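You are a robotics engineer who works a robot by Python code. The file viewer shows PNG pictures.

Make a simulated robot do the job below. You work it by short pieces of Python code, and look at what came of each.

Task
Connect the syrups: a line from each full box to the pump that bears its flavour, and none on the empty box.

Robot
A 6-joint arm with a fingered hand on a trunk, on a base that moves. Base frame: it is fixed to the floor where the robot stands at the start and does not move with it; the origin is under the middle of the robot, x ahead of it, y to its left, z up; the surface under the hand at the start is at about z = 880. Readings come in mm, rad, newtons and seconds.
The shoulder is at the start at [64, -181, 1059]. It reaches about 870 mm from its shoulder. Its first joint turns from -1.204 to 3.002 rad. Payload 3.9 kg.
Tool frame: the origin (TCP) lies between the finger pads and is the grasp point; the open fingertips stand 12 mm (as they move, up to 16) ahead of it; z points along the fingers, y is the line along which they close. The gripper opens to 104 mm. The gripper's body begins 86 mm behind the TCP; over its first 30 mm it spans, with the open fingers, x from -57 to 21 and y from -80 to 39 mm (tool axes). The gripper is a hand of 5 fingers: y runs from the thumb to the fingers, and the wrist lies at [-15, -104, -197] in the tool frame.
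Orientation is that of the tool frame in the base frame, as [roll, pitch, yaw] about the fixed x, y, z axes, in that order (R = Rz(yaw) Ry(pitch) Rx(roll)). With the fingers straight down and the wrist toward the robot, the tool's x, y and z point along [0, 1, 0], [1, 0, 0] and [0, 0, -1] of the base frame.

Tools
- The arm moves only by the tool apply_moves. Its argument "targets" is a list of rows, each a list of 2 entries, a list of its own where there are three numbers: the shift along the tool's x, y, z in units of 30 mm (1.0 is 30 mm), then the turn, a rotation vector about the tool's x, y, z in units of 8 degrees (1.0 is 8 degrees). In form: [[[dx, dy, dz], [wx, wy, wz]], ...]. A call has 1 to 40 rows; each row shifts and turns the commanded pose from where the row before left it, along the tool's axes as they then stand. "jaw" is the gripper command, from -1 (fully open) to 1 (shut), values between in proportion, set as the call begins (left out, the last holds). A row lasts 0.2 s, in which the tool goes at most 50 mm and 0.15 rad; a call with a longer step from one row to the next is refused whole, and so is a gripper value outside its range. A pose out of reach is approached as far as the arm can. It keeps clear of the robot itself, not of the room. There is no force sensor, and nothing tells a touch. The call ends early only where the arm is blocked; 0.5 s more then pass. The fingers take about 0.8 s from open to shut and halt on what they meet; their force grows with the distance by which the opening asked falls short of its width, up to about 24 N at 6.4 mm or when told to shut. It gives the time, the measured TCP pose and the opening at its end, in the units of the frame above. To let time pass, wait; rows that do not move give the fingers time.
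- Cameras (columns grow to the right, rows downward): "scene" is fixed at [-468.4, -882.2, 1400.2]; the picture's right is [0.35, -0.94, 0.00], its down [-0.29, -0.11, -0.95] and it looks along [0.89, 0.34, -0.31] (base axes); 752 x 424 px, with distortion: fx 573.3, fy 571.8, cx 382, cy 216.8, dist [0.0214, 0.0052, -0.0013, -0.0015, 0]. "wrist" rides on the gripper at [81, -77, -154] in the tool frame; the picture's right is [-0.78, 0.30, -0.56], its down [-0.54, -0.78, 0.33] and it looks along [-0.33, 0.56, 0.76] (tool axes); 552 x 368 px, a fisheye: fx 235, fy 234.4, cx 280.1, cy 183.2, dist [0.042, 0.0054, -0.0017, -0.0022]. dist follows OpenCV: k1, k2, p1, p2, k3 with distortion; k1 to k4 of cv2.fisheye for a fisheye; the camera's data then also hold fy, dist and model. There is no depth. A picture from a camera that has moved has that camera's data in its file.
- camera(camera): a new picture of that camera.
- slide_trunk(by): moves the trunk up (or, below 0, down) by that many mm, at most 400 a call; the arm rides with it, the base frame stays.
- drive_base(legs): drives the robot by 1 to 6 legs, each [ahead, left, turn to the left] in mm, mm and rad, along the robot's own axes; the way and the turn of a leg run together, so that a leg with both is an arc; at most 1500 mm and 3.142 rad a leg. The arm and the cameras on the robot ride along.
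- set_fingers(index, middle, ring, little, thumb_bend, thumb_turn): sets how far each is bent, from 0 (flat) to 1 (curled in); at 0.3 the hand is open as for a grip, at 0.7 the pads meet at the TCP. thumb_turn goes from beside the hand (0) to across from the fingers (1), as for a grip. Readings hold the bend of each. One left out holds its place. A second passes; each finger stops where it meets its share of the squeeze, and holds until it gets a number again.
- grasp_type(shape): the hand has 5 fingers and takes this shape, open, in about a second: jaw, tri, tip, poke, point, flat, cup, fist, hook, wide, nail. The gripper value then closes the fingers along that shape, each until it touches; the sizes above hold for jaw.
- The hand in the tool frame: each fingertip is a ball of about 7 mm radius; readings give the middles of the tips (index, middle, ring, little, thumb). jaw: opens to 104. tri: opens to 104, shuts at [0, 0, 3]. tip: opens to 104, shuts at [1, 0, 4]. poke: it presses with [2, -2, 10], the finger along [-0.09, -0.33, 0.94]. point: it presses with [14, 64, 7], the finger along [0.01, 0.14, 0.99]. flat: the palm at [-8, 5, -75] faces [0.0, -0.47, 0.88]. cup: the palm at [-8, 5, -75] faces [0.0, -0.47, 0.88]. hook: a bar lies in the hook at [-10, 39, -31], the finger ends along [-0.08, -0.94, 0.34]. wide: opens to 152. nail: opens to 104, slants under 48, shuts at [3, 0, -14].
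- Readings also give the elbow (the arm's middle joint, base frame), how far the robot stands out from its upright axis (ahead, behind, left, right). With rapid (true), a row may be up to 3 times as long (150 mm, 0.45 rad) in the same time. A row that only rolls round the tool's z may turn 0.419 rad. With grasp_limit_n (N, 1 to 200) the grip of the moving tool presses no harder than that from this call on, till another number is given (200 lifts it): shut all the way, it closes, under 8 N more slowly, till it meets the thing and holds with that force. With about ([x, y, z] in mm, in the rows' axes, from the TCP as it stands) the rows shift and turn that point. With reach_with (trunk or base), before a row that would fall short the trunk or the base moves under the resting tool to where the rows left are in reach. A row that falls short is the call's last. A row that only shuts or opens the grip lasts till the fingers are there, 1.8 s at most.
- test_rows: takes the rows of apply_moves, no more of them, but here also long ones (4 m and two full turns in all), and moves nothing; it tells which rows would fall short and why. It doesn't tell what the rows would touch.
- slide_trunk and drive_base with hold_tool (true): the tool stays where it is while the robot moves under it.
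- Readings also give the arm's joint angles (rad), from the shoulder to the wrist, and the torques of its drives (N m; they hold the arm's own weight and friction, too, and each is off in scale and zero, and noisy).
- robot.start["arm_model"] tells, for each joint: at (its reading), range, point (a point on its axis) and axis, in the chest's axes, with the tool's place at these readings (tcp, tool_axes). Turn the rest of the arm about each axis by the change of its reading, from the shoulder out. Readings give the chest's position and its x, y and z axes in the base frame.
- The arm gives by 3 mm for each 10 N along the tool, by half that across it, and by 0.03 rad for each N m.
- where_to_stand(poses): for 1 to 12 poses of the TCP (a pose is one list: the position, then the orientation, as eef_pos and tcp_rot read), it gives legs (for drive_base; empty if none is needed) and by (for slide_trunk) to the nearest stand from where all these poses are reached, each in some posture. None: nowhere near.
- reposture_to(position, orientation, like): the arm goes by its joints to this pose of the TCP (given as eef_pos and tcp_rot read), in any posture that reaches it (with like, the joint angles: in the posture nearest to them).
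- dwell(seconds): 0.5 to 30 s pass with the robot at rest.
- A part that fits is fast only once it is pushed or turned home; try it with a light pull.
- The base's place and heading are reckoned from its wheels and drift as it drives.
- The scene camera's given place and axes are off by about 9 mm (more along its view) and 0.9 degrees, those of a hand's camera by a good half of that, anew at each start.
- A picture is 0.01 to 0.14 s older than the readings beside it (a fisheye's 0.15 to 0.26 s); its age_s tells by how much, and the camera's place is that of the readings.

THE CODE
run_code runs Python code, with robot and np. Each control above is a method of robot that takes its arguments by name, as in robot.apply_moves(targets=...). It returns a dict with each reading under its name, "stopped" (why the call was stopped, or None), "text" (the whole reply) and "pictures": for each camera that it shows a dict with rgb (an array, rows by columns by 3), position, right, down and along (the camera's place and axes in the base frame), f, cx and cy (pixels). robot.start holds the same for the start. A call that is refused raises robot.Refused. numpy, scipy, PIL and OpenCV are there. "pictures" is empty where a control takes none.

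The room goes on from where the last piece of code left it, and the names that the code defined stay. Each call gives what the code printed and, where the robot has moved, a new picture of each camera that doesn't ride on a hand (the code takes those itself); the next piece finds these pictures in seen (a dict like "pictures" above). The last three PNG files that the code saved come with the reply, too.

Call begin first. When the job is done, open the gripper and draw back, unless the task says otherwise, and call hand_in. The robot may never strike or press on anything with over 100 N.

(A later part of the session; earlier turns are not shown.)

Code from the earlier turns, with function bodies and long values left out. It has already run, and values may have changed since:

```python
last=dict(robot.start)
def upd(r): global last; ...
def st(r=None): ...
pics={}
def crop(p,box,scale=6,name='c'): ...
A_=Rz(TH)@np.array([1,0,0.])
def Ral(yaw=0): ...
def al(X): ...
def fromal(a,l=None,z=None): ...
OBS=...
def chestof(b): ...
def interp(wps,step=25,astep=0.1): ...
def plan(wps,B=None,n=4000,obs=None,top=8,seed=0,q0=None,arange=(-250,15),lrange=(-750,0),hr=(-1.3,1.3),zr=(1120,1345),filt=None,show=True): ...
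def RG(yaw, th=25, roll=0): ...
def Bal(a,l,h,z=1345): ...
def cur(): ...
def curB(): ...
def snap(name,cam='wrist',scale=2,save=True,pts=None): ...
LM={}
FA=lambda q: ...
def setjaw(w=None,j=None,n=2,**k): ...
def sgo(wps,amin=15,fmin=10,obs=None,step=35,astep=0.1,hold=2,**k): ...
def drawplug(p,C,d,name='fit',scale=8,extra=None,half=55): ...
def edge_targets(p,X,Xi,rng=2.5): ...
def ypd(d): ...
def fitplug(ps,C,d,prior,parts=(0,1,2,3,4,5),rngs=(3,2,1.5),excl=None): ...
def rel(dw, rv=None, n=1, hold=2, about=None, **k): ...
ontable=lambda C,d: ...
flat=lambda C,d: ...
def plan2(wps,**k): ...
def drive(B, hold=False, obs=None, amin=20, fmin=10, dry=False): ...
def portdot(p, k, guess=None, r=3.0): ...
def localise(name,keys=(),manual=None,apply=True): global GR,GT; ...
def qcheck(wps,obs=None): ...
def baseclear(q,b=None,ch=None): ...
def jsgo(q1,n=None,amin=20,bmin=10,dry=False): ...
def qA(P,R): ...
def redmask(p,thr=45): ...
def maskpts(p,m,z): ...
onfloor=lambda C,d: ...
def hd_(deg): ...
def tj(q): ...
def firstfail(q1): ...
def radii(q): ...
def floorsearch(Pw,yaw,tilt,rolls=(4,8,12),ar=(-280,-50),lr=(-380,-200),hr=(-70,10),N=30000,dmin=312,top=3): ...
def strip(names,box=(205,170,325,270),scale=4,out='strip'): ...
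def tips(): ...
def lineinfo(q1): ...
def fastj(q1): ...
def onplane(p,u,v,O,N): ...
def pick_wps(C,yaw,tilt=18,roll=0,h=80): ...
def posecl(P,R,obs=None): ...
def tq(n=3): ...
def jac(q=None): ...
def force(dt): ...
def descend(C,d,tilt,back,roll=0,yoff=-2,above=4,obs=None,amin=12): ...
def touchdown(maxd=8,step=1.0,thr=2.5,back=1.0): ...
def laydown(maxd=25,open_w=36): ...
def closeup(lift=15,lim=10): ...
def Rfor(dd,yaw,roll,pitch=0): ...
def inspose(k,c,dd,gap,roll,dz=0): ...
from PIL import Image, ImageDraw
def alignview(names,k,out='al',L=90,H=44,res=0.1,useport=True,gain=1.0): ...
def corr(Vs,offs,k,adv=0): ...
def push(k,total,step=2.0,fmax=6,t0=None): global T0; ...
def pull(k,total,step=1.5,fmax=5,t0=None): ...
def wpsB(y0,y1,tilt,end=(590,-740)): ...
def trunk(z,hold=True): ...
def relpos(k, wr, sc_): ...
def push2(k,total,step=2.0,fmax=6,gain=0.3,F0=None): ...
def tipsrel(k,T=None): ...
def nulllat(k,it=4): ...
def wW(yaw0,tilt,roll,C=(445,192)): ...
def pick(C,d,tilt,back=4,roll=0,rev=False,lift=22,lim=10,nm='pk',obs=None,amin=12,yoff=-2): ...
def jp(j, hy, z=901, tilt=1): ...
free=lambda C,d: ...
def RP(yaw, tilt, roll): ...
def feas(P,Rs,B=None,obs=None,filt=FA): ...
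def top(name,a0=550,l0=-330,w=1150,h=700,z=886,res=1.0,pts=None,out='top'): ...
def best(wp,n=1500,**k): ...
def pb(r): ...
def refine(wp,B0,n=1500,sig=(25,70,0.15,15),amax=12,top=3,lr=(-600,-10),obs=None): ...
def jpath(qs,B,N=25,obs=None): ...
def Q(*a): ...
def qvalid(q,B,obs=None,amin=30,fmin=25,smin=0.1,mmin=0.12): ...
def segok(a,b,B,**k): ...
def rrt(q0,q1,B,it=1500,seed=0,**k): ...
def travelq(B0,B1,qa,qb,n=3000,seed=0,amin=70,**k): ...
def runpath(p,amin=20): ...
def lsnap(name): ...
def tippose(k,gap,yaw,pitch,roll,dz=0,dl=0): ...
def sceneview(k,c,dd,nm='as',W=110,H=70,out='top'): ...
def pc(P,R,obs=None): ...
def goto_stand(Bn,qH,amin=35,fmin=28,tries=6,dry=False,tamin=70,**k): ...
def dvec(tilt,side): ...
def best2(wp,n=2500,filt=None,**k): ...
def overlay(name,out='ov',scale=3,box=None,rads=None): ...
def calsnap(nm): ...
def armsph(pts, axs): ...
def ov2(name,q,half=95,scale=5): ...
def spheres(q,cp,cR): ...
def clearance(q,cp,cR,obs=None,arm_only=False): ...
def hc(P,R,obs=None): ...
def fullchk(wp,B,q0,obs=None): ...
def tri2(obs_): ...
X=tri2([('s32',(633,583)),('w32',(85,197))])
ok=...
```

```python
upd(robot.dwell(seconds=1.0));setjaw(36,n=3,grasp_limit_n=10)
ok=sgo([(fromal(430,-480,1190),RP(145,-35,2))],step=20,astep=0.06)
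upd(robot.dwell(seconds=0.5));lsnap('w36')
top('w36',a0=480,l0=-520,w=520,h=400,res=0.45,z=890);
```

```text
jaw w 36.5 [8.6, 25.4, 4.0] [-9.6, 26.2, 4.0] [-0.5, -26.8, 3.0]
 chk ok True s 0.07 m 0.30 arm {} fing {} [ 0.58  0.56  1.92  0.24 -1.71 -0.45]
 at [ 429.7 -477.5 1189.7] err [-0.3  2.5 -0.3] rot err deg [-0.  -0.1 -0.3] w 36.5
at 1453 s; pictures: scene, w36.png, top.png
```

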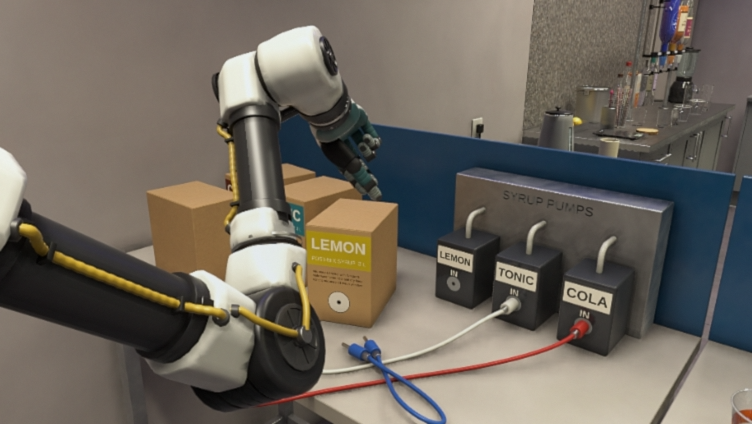

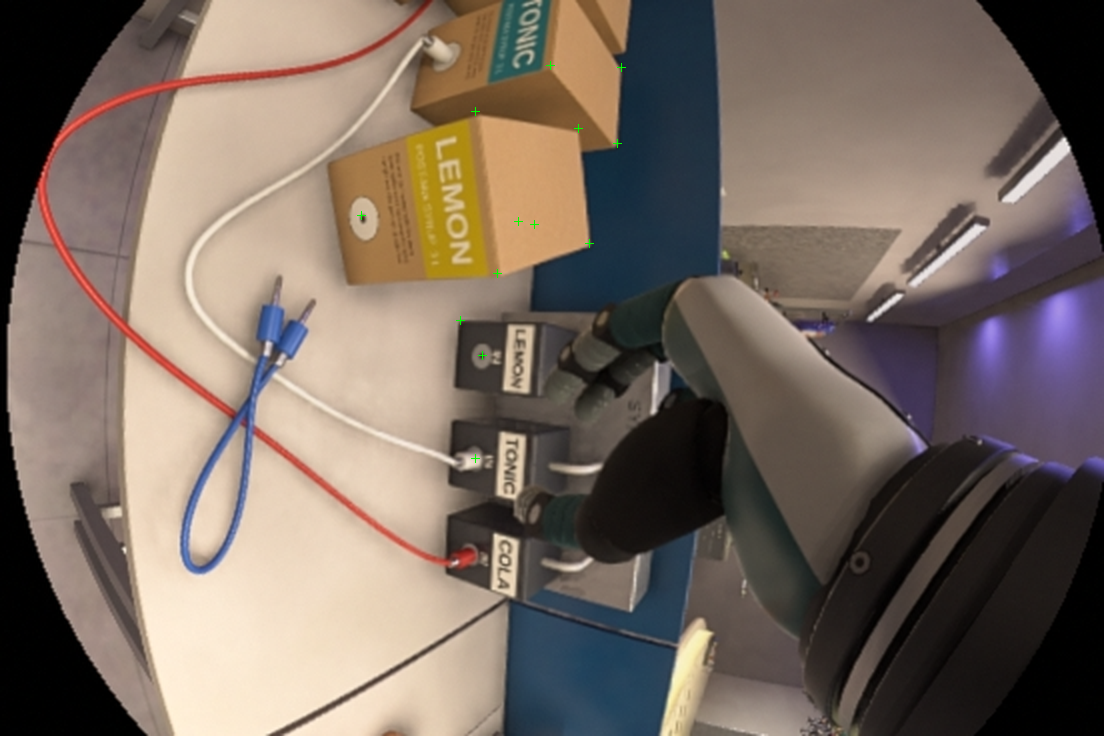

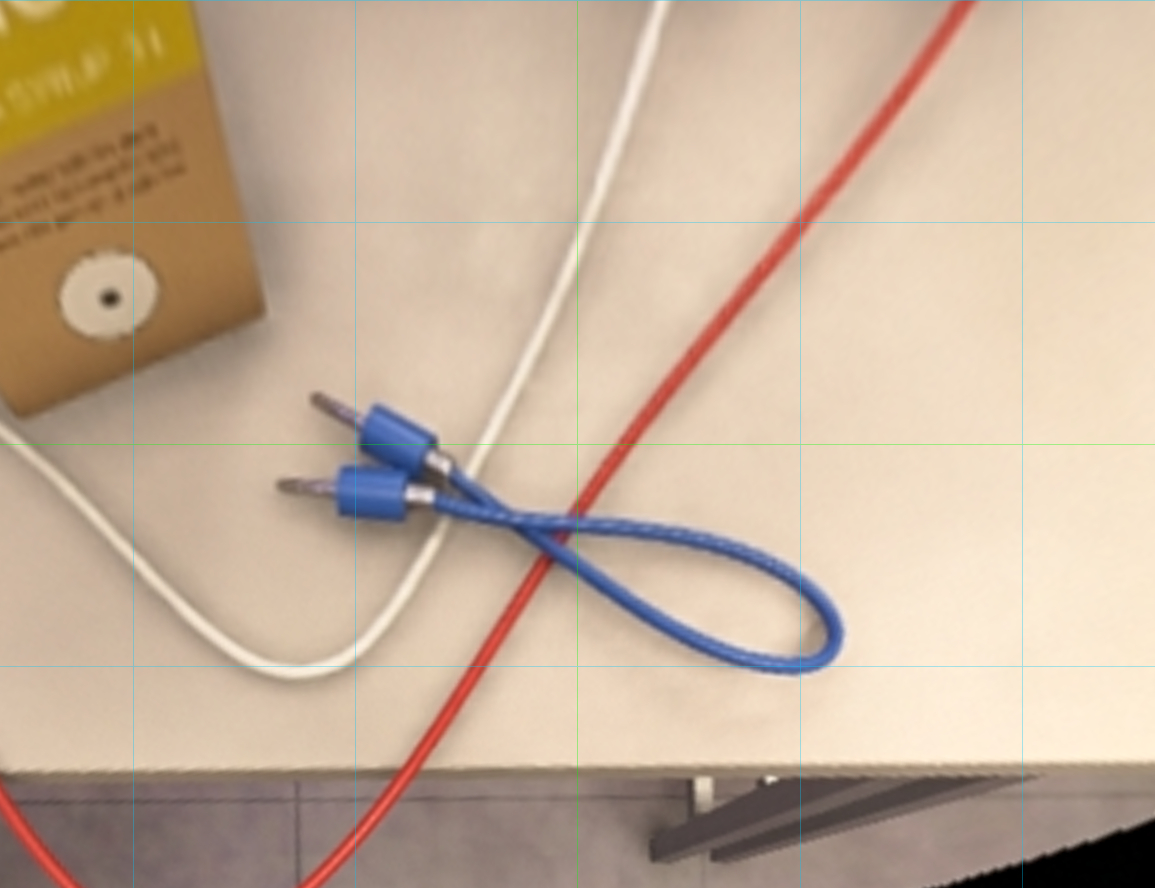

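```python
localise('w36',keys=('bl','pl'))
CF,dF,e=fitplug(['w36'],fromal(458,-428,893),Ral(88)[:,0],ontable,rngs=(4,3,2,1.5));print(al(CF),ypd(dF),e)
CG,dG,e=fitplug(['w36'],fromal(481,-439,893),Ral(58)[:,0],ontable,rngs=(4,3,2,1.5));print(al(CG),ypd(dG),e)
crop(pics['w36'],(105,130,175,225),10,'c1')
def arc(yawend=10,end=(632,-573),tilt=2,roll=0):
    P0=CF+dF*32;P0[2]=895.5
    return [(P0+[0,0,60],RG(88,tilt,0)),(P0,RG(88,tilt,0)),(P0+[0,0,35],RG(88,tilt,0)),(fromal(540,-440,935),RG(62,tilt,roll)),(fromal(605,-515,935),RG(33,tilt,roll)),(fromal(*end,930),RG(yawend,tilt,roll)),(fromal(*end,897),RG(yawend,tilt,0))]
wp=arc()
for w_ in wp:print(hc(*w_))
for i,j in ((0,7),(0,3),(0,4),(0,5),(3,7)):print(i,j,pb(best2(wp[i:j],n=5000,filt=FA,lrange=(-600,-10))))
```

```text
bl sc 0.91 off [ 1.4 -3.   1.2]
   pl sc 0.61 off [-0.  -1.  -0.7]
 localise base shift [-2.9  4.5  1.1] yaw -0.18 tcp shift [-3.   2.3  1.1] res px [[-0.2, -0.2], [0.5, 0.2]]
[ 453.5 -426.1  892.4] (84.0, -0.0) 0.22
[ 475.8 -437.4  892.5] (61.2, -0.1) 0.15
(25.29585963276081, 'lemon', 13)
(25.29585963276081, 'lemon', 13)
(25.29585963276081, 'lemon', 13)
(2.3362442437511, 'lemon', 20)
(43.93507374510634, 'lemon', 0)
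(48.737214547308994, 'tubes', 20)
(27.57215616945897, 'pumps', 20)
0 7 sc 0.67 base [ -41. -436.] h 0.71 z 1345 q [-0.19  0.97  1.45  0.51 -1.76  2.36]
0 3 sc 2.48 base [-210. -241.] h 0.09 z 1345 q [ 0.38  0.36  1.42  0.12 -1.2   0.43]
0 4 sc 1.69 base [-169. -525.] h 0.55 z 1344 q [ 0.5   0.35  1.17 -0.28 -1.45  1.25]
0 5 sc 0.82 base [ -77. -494.] h 0.82 z 1345 q [-0.28  1.08  1.65  0.54 -1.71  2.26]
3 7 sc 0.67 base [ -41. -436.] h 0.71 z 1345 q [-0.19  0.97  1.45  0.51 -1.76  2.36]
at 1453 s; pictures: c1.png
```

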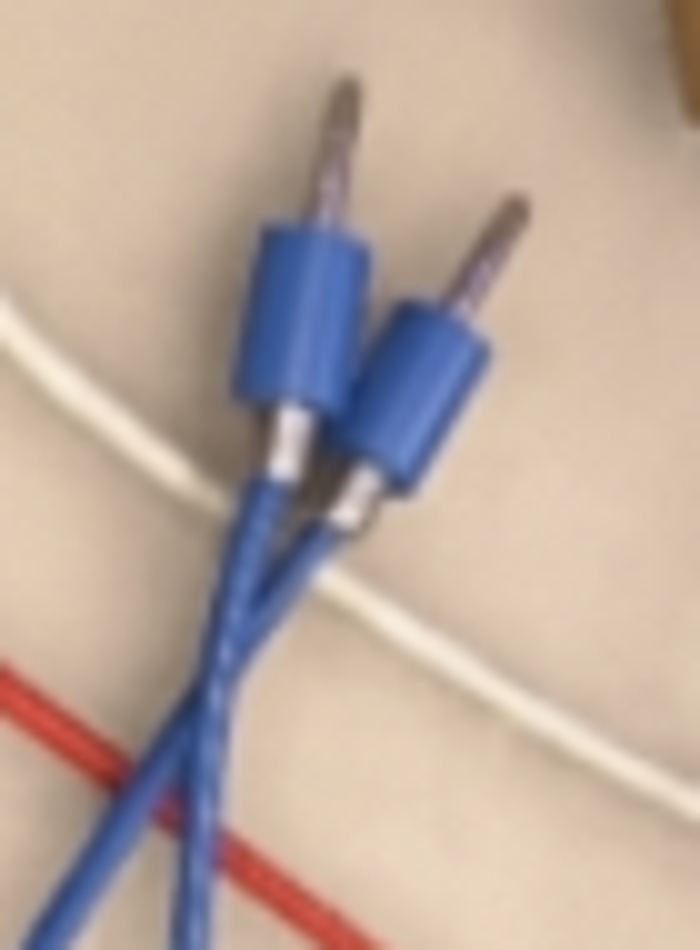

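```python
def arc(tilt=2):
    P0=CF+dF*32;P0[2]=895.5
    return [(P0+[0,0,60],RG(84,tilt,0)),(P0,RG(84,tilt,0)),(P0+[0,0,38],RG(84,tilt,0)),(fromal(510,-450,945),RG(66,tilt,3)),(fromal(585,-520,940),RG(40,tilt,3)),(fromal(620,-568,925),RG(16,tilt,2)),(fromal(620,-568,897),RG(16,tilt,0))]
wp=arc()
print(min(hc(*w_) for w_ in interp(wp)))
r=plan2(wp,arange=(-290,12),lrange=(-600,-10),n=8000)
r=refine(wp,Bal(-41,-436,0.65),n=600,sig=(40,80,0.15,10))
fullchk(wp,r[0][0],r[0][1])
```

```text
(12.126354933705898, 'lemon', 20)
a,l [-102.8 -600. ] h 0.94 z 1345 | sc 0.70 s 0.16 m 0.20 cl 34 [-0.06  0.59  1.92 -0.05 -1.72  1.45] [ 0.12  0.85  1.12  0.33 -1.77  2.22]
a,l [ -76.6 -509.7] h 0.79 z 1343 | sc 0.68 s 0.12 m 0.21 cl 34 [-0.19  0.54  2.1  -0.09 -1.71  1.37] [-0.02  0.87  1.34  0.37 -1.78  2.23]
a,l [-109.4 -600. ] h 0.93 z 1340 | sc 0.67 s 0.17 m 0.19 cl 32 [-0.04  0.59  1.91 -0.04 -1.73  1.43] [ 0.17  0.84  1.08  0.3  -1.76  2.19]
a,l [ -40.3 -456.3] h 0.67 z 1345 | sc 0.67 s 0.11 m 0.19 cl 34 [-0.24  0.39  2.2  -0.22 -1.69  1.22] [-0.1   0.85  1.5   0.33 -1.8   2.23]
a,l [ -76.7 -513.5] h 0.77 z 1342 | sc 0.64 s 0.15 m 0.18 cl 32 [-0.14  0.49  2.08 -0.13 -1.72  1.32] [ 0.03  0.84  1.32  0.31 -1.79  2.2 ]
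a,l [ -57.4 -517.7] h 0.79 z 1345 | sc 0.64 s 0.11 m 0.18 cl 38 [-0.17  0.45  2.11 -0.18 -1.73  1.32] [-0.09  0.88  1.43  0.4  -1.82  2.3 ]
   full {'lemon': (12, 32)}
at 1453 s; pictures: none, as the robot has not moved
```

```python
Bn=Bal(-80,-515,0.78)
r=plan(wp,B=Bn,n=200,filt=FA,top=1);qH=r[0][1];fullchk(wp,Bn,qH)
cp,cR=chestof(Bn[None]);S,rad=spheres(qH[None],cp,cR);print((al(S[0,:12])-np.c_[np.zeros((12,2)),rad[:12]]).round())
print(qvalid(qH,Bn,amin=20))
qc=np.array(last['joint angles']);qs=travelq(curB(),Bn,qc,qH,n=6000,amin=60);print(len(qs))
for qT in qs[:6]:
    p1=rrt(qc,qT,curB(),amin=35,fmin=45,it=300);p2=rrt(qT,qH,Bn,amin=20,fmin=40,it=300,smin=0.08) if p1 else None
    if p1 and p2:print(qT.round(2));jpath(p1,curB());jpath(p2,Bn);break
```

```text
a,l [ -80. -515.] h 0.78 z 1345 | sc 0.66 s 0.15 m 0.19 cl 32 [-0.15  0.51  2.07 -0.11 -1.7   1.33] [ 0.04  0.84  1.29  0.31 -1.78  2.19]
   full {'lemon': (12, 32)}
[[ 129. -614. 1190.]
 [ 178. -643. 1088.]
 [ 226. -673.  987.]
 [ 354. -406. 1110.]
 [ 332. -397. 1096.]
 [ 304. -384. 1078.]
 [ 296. -412. 1072.]
 [ 289. -440. 1066.]
 [ 281. -467. 1056.]
 [ 273. -495. 1044.]
 [ 265. -522. 1023.]
 [ 262. -578. 1001.]]
[ True]
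467
goal invalid
goal invalid
goal invalid
goal invalid
goal invalid
goal invalid
at 1453 s; pictures: none, as the robot has not moved
```

```python
hov=(wp[1][0]+[0,0,110]-A_*15,RG(84,4,0))
r=plan([hov]+wp[:2],B=Bn,n=200,filt=FA,top=1);qH=r[0][1];print(qvalid(qH,Bn,amin=25,fmin=35,smin=0.08))
for qT in qs[:6]:
    p1=rrt(qc,qT,curB(),amin=35,fmin=45,it=300);p2=rrt(qT,qH,Bn,amin=25,fmin=35,it=300,smin=0.08) if p1 else None
    if p1 and p2:print(qT.round(2));jpath(p1,curB());jpath(p2,Bn);break
if p1 and p2:
    ok=runpath(p1) and drive(Bn)
    LMS=['pt','bl','pl','Ltfl','Ltfr','Ltbr','Ltbl','PLbl','Lbfl','Lbfr','F','G'];LM['F']=CF;LM['G']=CG
    upd(robot.dwell(seconds=0.5));lsnap('w37')
```

```text
a,l [ -80. -515.] h 0.78 z 1345 | sc 0.59 s 0.17 m 0.16 cl 113 [-0.14  0.58  2.23 -0.04 -1.85  1.38] [-0.18  0.41  1.91 -0.21 -1.52  1.34]
[ True]
[ 0.4  0.5  0.   2.   0.2 -1.6 -0.4]
 seg {} f {} s 0.27 m 0.30 det -0.67 -0.61 end [ 398. -448. 1163.] zmin 1163.0
 seg {} f {} s 0.24 m 0.44 det -0.61 -0.53 end [ 570. -277. 1176.] zmin 1160.0
 seg {'lemon': 58} f {'lemon': 36} s 0.22 m 0.51 det -0.53 -0.5 end [ 632. -372. 1111.] zmin 1111.0
 seg {'lemon': 41} f {'lemon': 36} s 0.21 m 0.52 det -0.5 -0.49 end [ 620. -431. 1074.] zmin 1074.0
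 seg {'lemon': 26} f {'lemon': 40} s 0.21 m 0.37 det -0.52 -0.49 end [ 574. -475. 1019.] zmin 1019.0
 seg {'lemon': 27} f {} s 0.22 m 0.30 det -0.53 -0.52 end [ 551. -490.  998.] zmin 998.0
 seg {'lemon': 28} f {'lemon': 41} s 0.20 m 0.28 det -0.53 -0.45 end [ 508. -461.  987.] zmin 987.0
 seg {'lemon': 27} f {'lemon': 35} s 0.16 m 0.19 det -0.45 -0.32 end [ 435. -404.  999.] zmin 987.0
 seg {'lemon': 40} f {'lemon': 50} s 0.16 m 0.16 det -0.34 -0.32 end [ 442. -394. 1005.] zmin 999.0
 jchk {} s 0.27 m 0.30 det -0.67 -0.61 tcp end [ 401.4 -446.9 1160.9] zmin 1161.0
 at [ 404.5 -448.2 1159.7] [0.431, 0.501, 0.0, 2.023, 0.176, -1.567, -0.407] None []
 drive chk s 0.27 m 0.44 {} {} tcp end [ 521.9 -239.4 1163.3] [ 0.43  0.5   2.02  0.18 -1.57 -0.41]
 base [ -73.4 -518.1] 0.787 tcp [ 530.7 -235.9 1159.5] stop None w 36.5
at 1458 s; pictures: scene, w37.png
```

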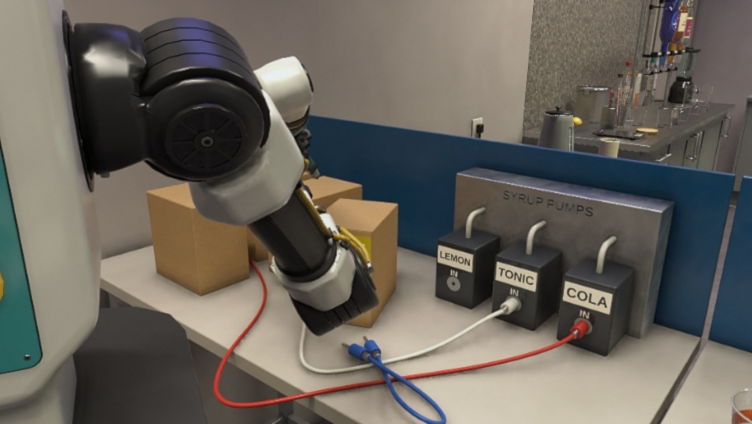

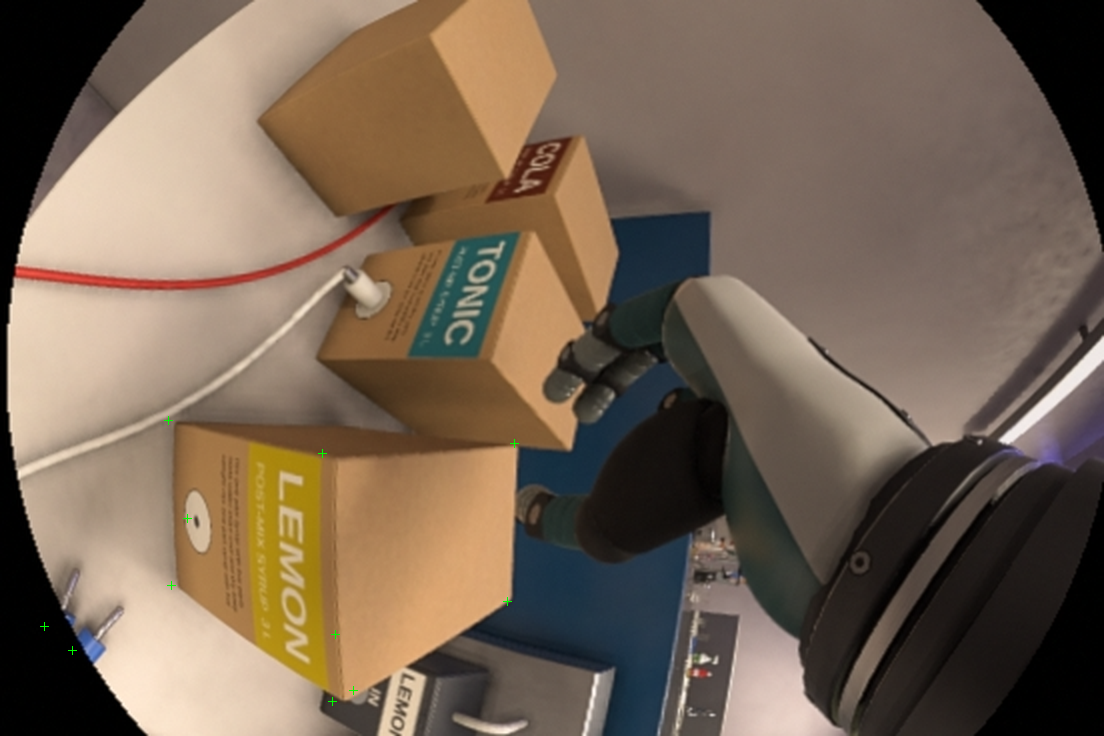

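```python
localise('w37',manual={'bl':(197,521),'Ltfl':(336,458),'Ltfr':(344,699),'Ltbl':(518,446),'Ltbr':(513,600),'Lbfl':(175,424),'Lbfr':(178,587)})
P,R=cur();print(al([*curB()[:2],0]),curB()[2])
ok=sgo([(fromal(470,-330,1130),RG(130,-25,0)),(fromal(440,-385,1060),RG(100,-5,-3)),hov],step=25,astep=0.08,amin=25,fmin=25)
if not ok:
    r=plan([hov]+wp[:2],B=curB(),n=200,filt=FA,top=1);qH=r[0][1]
    p2=rrt(last['joint angles'],qH,curB(),amin=25,fmin=35,it=400,smin=0.08)
    if p2:runpath(p2)
upd(robot.dwell(seconds=0.5));lsnap('w38')
```

```text
localise base shift [-7.5 -0.1 -0.5] yaw -0.06 tcp shift [-7.2 -0.6 -0.5] res px [[0.1, -0.4], [-1.0, 0.1], [-0.3, 0.4], [0.5, -0.2], [-0.4, 0.3], [1.0, -0.1], [0.8, -0.3]]
[ -80.9 -518.1    0. ] 0.7857206212533833
 chk ok True s 0.15 m 0.01 arm {'lemon': 40} fing {} [-0.15  0.57  2.24 -0.06 -1.85  1.38]
NOT MOVED
a,l [ -80.9 -518.1] h 0.79 z 1349 | sc 0.63 s 0.17 m 0.17 cl 115 [-0.14  0.58  2.22 -0.05 -1.84  1.38] [-0.17  0.41  1.89 -0.21 -1.51  1.34]
 jchk {'lemon': 65} s 0.24 m 0.44 det -0.61 -0.54 tcp end [ 609.8 -346.9 1118.1] zmin 1118.0
 at [ 613.  -348.4 1115.5] [0.197, 0.759, 0.0, 1.888, -0.024, -1.445, 0.115] None []
 jchk {'lemon': 58} s 0.20 m 0.56 det -0.54 -0.46 tcp end [ 648.3 -412.1 1113.7] zmin 1113.0
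 at [ 651.5 -411.5 1111.3] [0.044, 0.899, 0.0, 1.822, -0.143, -1.395, 0.321] None []
 jchk {'lemon': 21} s 0.20 m 0.22 det -0.55 -0.46 tcp end [ 516.  -510.1  970. ] zmin 970.0
 at [ 519.5 -510.3  969.2] [-0.243, 0.689, 0.0, 1.937, -0.248, -1.789, 0.918] None []
 jchk {'lemon': 34} s 0.17 m 0.17 det -0.55 -0.35 tcp end [ 442.6 -391.7 1003.4] zmin 971.0
 at [ 446.6 -392.  1000.8] [-0.145, 0.583, 0.0, 2.21, -0.038, -1.829, 1.382] None []
at 1467 s; pictures: scene, w38.png
```

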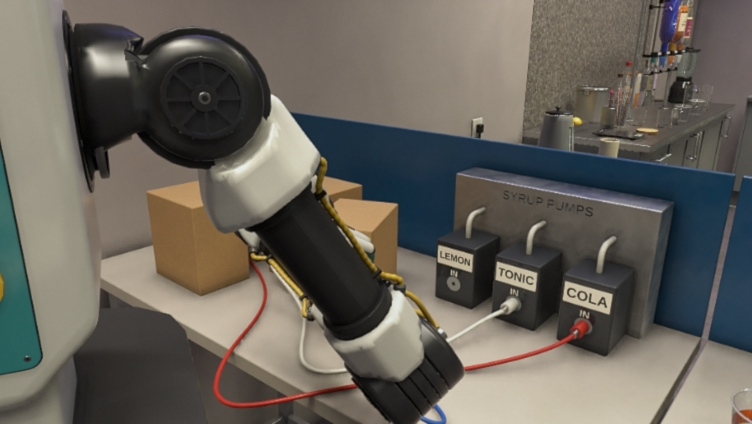

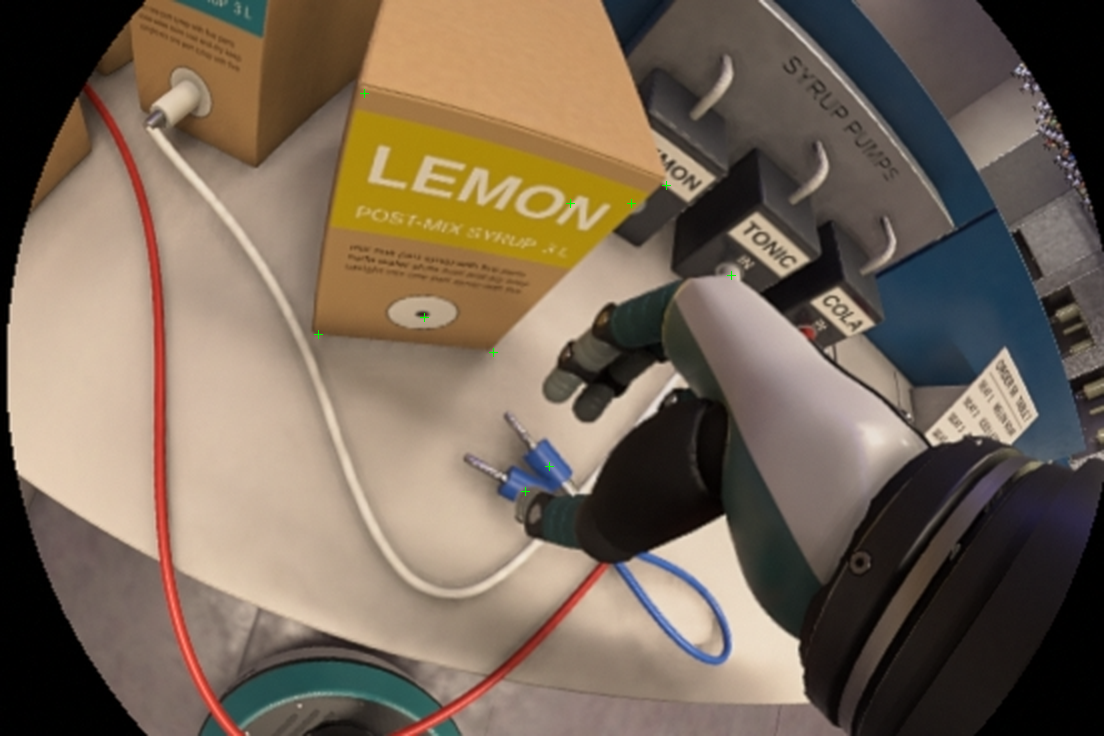

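```python
localise('w38',keys=('bl',),manual={'Ltfl':(361,85),'Ltfr':(665,180),'Lbfl':(314,333),'Lbfr':(490,350)})
setjaw(22,n=3)
ok=sgo([(wp[1][0]+[0,0,32],RG(84,2,0))],step=15,astep=0.05,amin=15)
upd(robot.dwell(seconds=0.5));snap('w39',save=False)
CF,dF,e=fitplug(['w39'],CF,dF,ontable,rngs=(4,3,2,1.5),parts=(0,1,2,3));print(al(CF),ypd(dF),e);drawplug('w39',CF,dF);
P0=CF+dF*32+Ral(84)[:,1]*(-0.5);P0[2]=899
ok=sgo([(P0,RG(ypd(dF)[0],2,0))],step=8,astep=0.05,amin=15,fmin=0)
upd(robot.dwell(seconds=0.5));snap('pk0',save=False)
top('pk0',a0=465,l0=-410,w=120,h=120,res=0.17,z=892,pts=np.array([np.r_[(cur()[1]@t+cur()[0])[:2],892] for t in np.array(last['fingertips'])[[0,1,4]]]));
```

```text
bl sc 0.91 off [-0.9  2.1  3.6]
 localise base shift [ 0.2 -4.  -1.2] yaw 0.19 tcp shift [-0.2 -2.3 -1.2] res px [[-0.0, 0.0], [-0.6, 0.6], [-0.3, 0.1], [1.0, -0.8], [0.5, -0.2]]
 jaw w 20.8 [8.1, 18.4, 4.4] [-9.0, 16.6, 3.6] [0.7, -17.5, 2.5]
 chk ok True s 0.18 m 0.18 arm {'lemon': 29} fing {'table': 31, 'lemon': 39} [-0.16  0.44  1.99 -0.18 -1.63  1.33]
 at [ 455.6 -394.3  927.3] err [-1.3 -0.  -0.2] rot err deg [-0.3  0.3  0.1] w 21.1
[ 450.6 -426.2  892.4] (78.8, -0.0) 0.34
 chk ok True s 0.29 m 0.38 arm {'table': 52, 'lemon': 29} fing {'table': 2, 'lemon': 39, 'apron': 36} [-0.14  0.38  1.89 -0.26 -1.59  1.39]
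 at [ 458.8 -395.3  899.8] err [ 1.4 -0.4  0.8] rot err deg [ 0.1 -0.5 -0.2] w 21.1
at 1473 s; pictures: scene, fit.png, top.png
```

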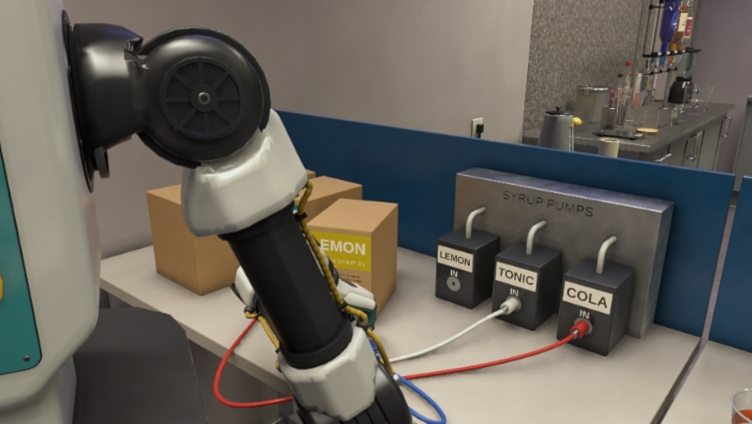

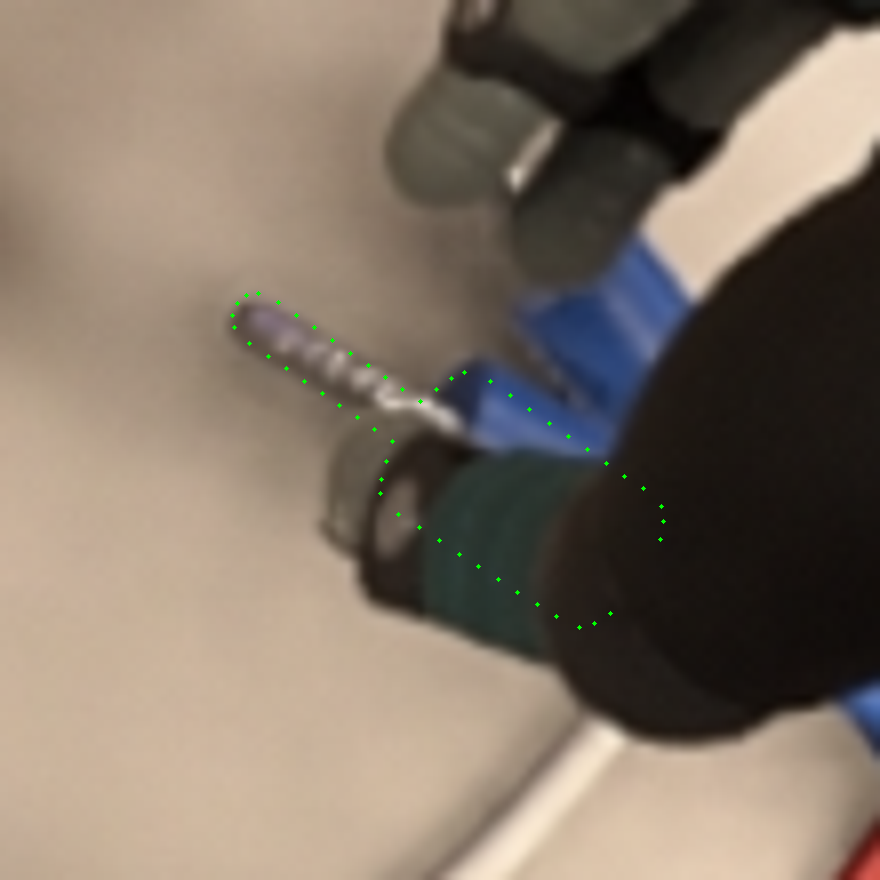

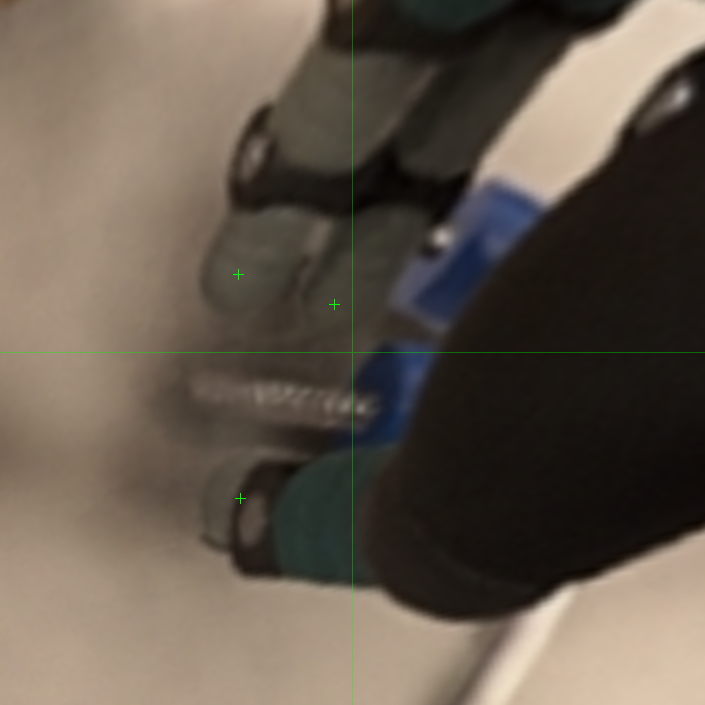

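```python
rel(dF*2.2-1.2*A_+[0,0,-4.0],hold=2)
T=np.array(last['fingertips'])[[0,1,4]]@cur()[1].T+cur()[0];print(al(T))
setjaw(10,n=2,grasp_limit_n=8);setjaw(j=1,n=4,grasp_limit_n=8)
snap('pk0',save=False);crop(pics['pk0'],(220,160,330,270),7,'c0')
rel([0,0,34],n=4)
snap('pk',save=True);crop(pics['pk'],(220,160,330,270),7,'c1');tips()
```

```text
[[ 476.3 -387.7  891.5]
 [ 471.2 -404.1  891.6]
 [ 438.3 -388.1  891.4]]
 jaw w 9.6 [8.1, 11.7, 4.5] [-9.1, 12.4, 3.4] [0.5, -14.0, 3.2]
 jaw w 0.0 [9.0, 4.0, 2.7] [-8.5, 4.9, 3.3] [-0.1, -6.3, 2.3]
 w 0.0 [9.0, 4.0, 3.9] [-8.8, 2.3, 3.7] [-0.5, -2.8, 1.8]
at 1479 s; pictures: scene, c0.png, pk.png, c1.png
```

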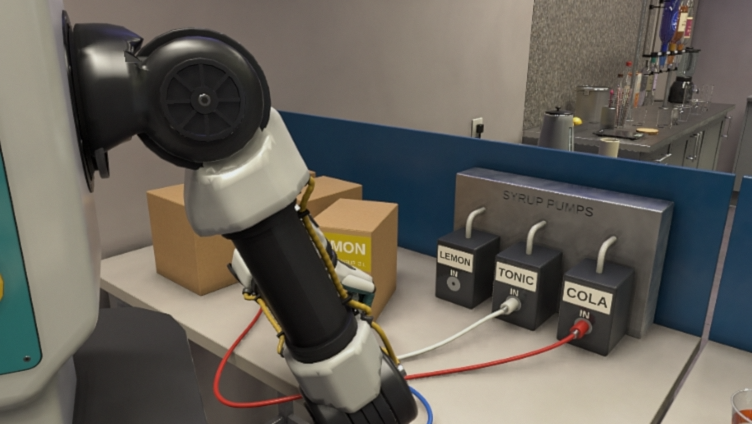

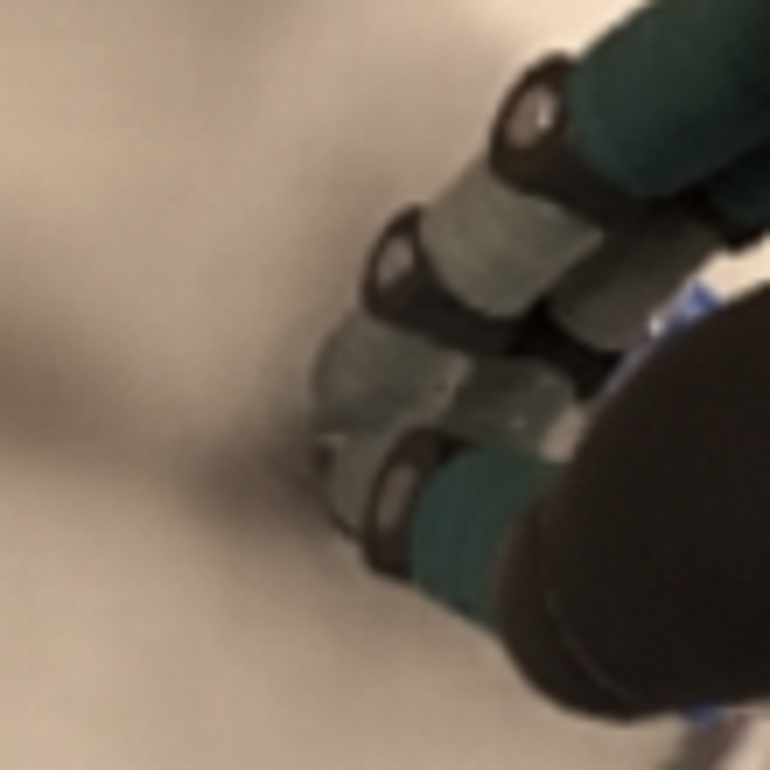

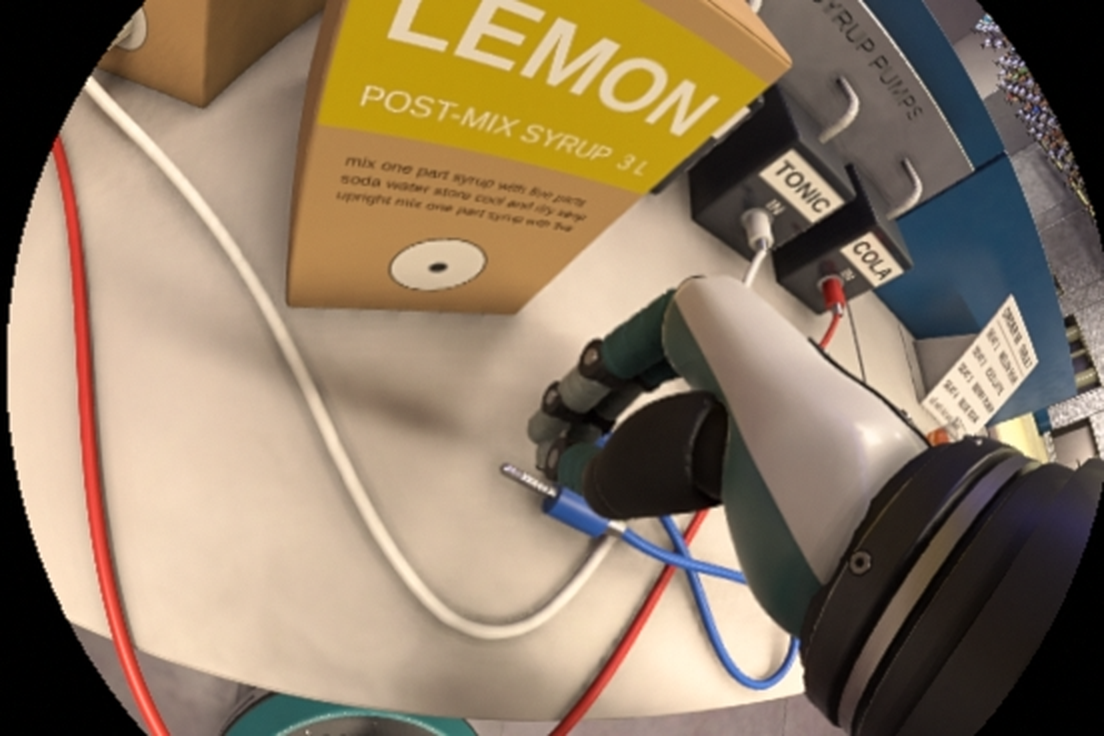

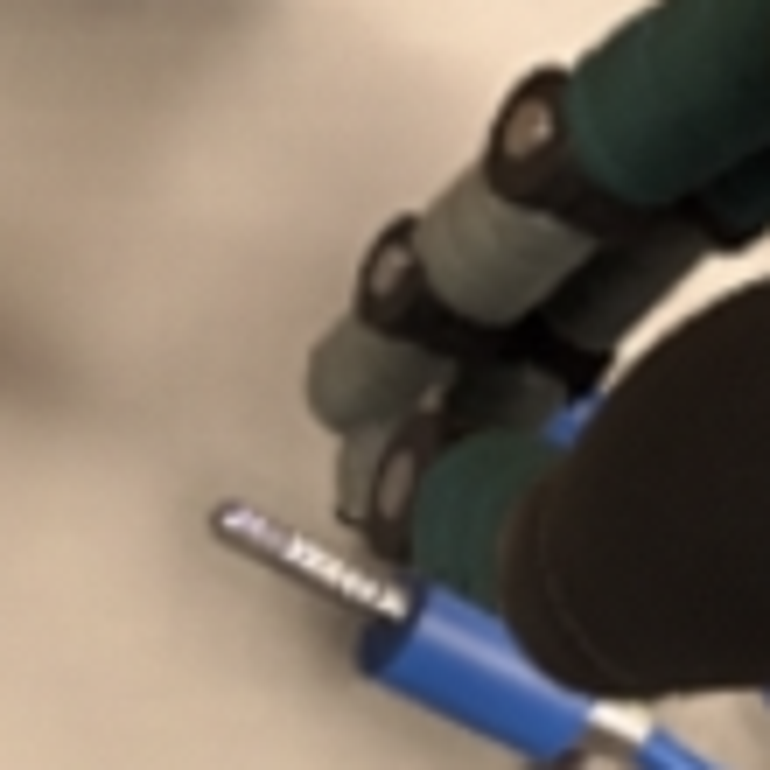

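```python
setjaw(50,n=3,grasp_limit_n=10)
P,R=cur()
ok=sgo([(fromal(465,-440,975),RG(80,2,0))],step=15,astep=0.05,amin=15)
upd(robot.dwell(seconds=0.5));snap('w40','wrist',2)
top('w40',a0=450,l0=-480,w=320,h=240,res=0.3,z=892);
```

```text
jaw w 53.2 [9.1, 34.3, 4.6] [-8.8, 34.4, 4.3] [-0.1, -34.9, 2.8]
 chk ok True s 0.13 m 0.27 arm {'lemon': 29} fing {'table': 33, 'lemon': 32} [-0.34  0.81  2.2   0.1  -1.73  1.66]
 at [ 464.5 -439.4  975.1] err [-0.5  0.6  0.1] rot err deg [-0.3  0.2 -0.1] w 53.3
at 1483 s; pictures: scene, w40.png, top.png
```

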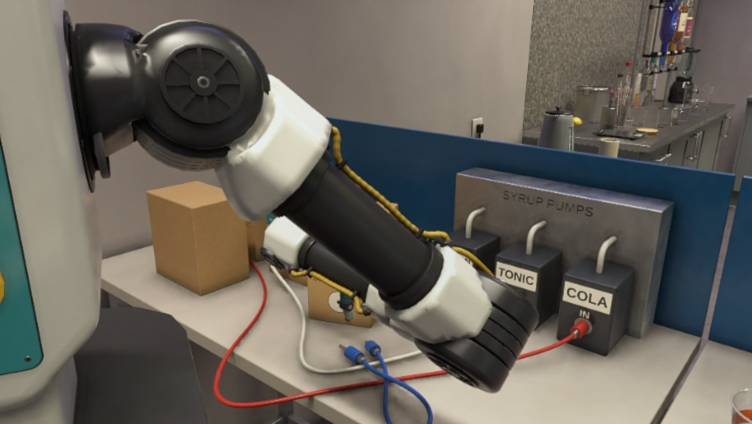

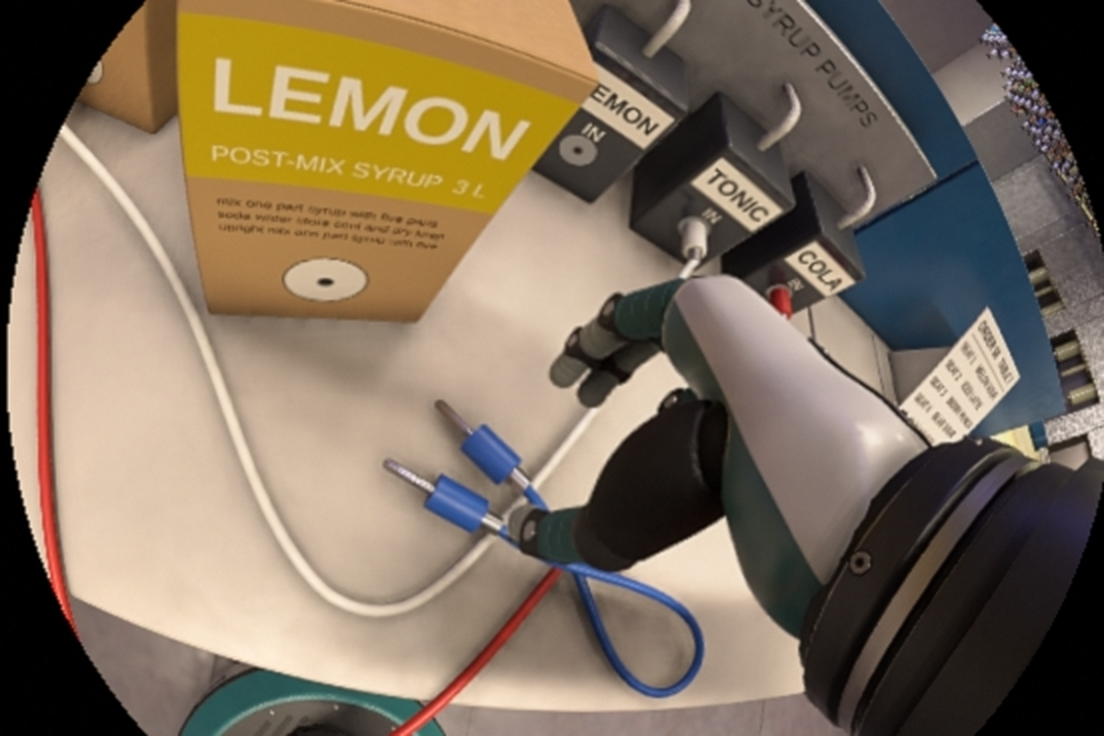

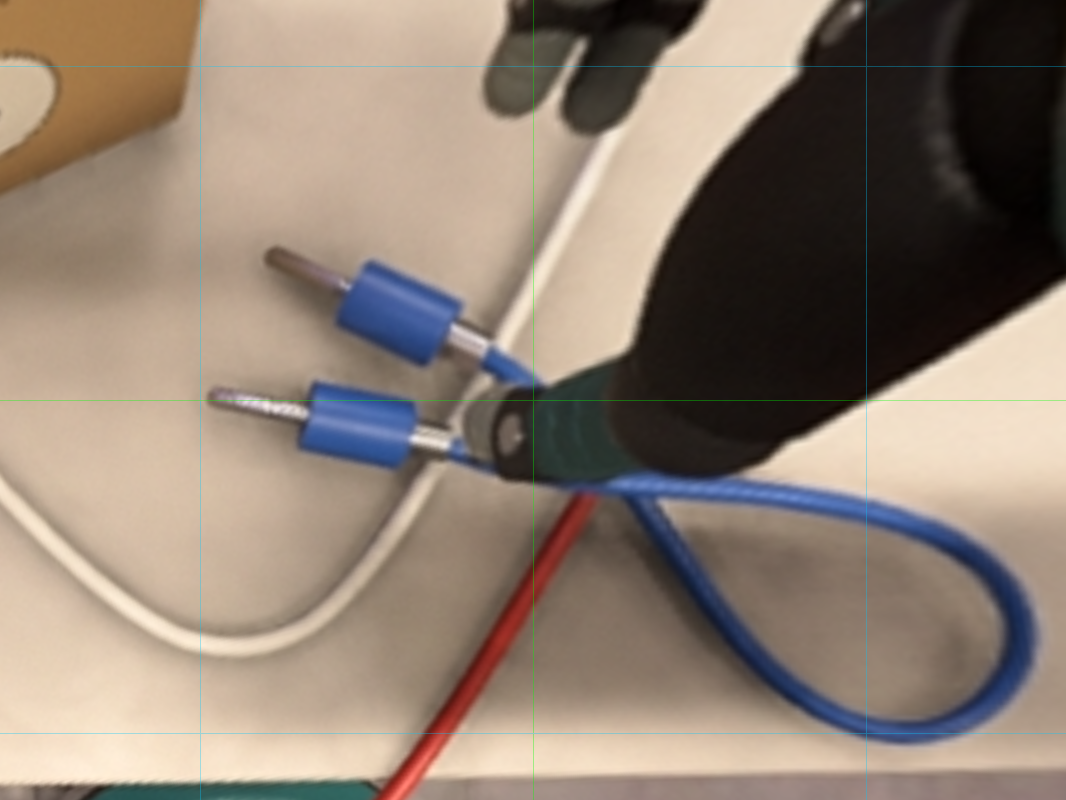

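```python
import inspect
print(st if not callable(st) else st())
```

```text
t 1482.5 pos [273.8, -607.6, 975.2] rot [-3.139, -0.029, 1.0] w 53.3 stop None 
  q [-0.342, 0.808, 0.0, 2.199, 0.105, -1.738, 1.655] tau [3.83, 6.48, -0.11, 6.06, -1.3, -0.08, 0.01] elbow [-6.2, -813.3, 1123.5]
None
at 1483 s; pictures: none, as the robot has not moved
```

```python
snap('w41');snap('s41','scene')
print(OBS)
```

```text
{'table': (array([ 618.5, -838. ,  862. ]), array([ 288.5, 1162. ,   22. ]), 0), 'part': (array([ 915. , -838. ,  992.5]), array([  16. , 1162. ,  192.5]), 0), 'wall': (array([ 500. ,  417.5, 1500. ]), array([1500. ,   82.5, 1500. ]), 0), 'cola': (array([695.,  77., 975.]), array([85., 60., 95.]), -7.1), 'tonic': (array([671., -97., 975.]), array([85., 60., 95.]), 0), 'lemon': (array([ 595., -287.,  975.]), array([85., 60., 95.]), 24), 'empty': (array([469.,  53., 977.]), array([86., 61., 95.]), 90), 'pumps': (array([ 774.5, -563.5,  946. ]), array([ 50.5, 172.5,  66. ]), 0), 'tubes': (array([ 795. , -567.5,  977.5]), array([ 30. , 142.5,  97.5]), 0), 'plate': (array([ 853. , -572.5, 1005. ]), array([ 30. , 202.5, 125. ]), 0), 'floor': (array([  0.,   0., -50.]), array([3000., 3000.,   50.]), 0), 'rear': (array([-1025., -1300.,   450.]), array([ 375., 1700.,  450.]), 0), 'cups': (array([  545., -1220.,   933.]), array([205., 282.,  51.]), 0), 'legR': (array([ 367.5, -872.5,  425. ]), array([ 32.5,  72.5, 425. ]), 0), 'apron': (array([ 628.5, -838. ,  815. ]), array([ 278.5, 1162. ,   35. ]), 0), 'ceil': (array([   0.,    0., 2450.]), array([3000., 3000.,   50.]), 0)}
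at 1483 s; pictures: w41.png, s41.png
```

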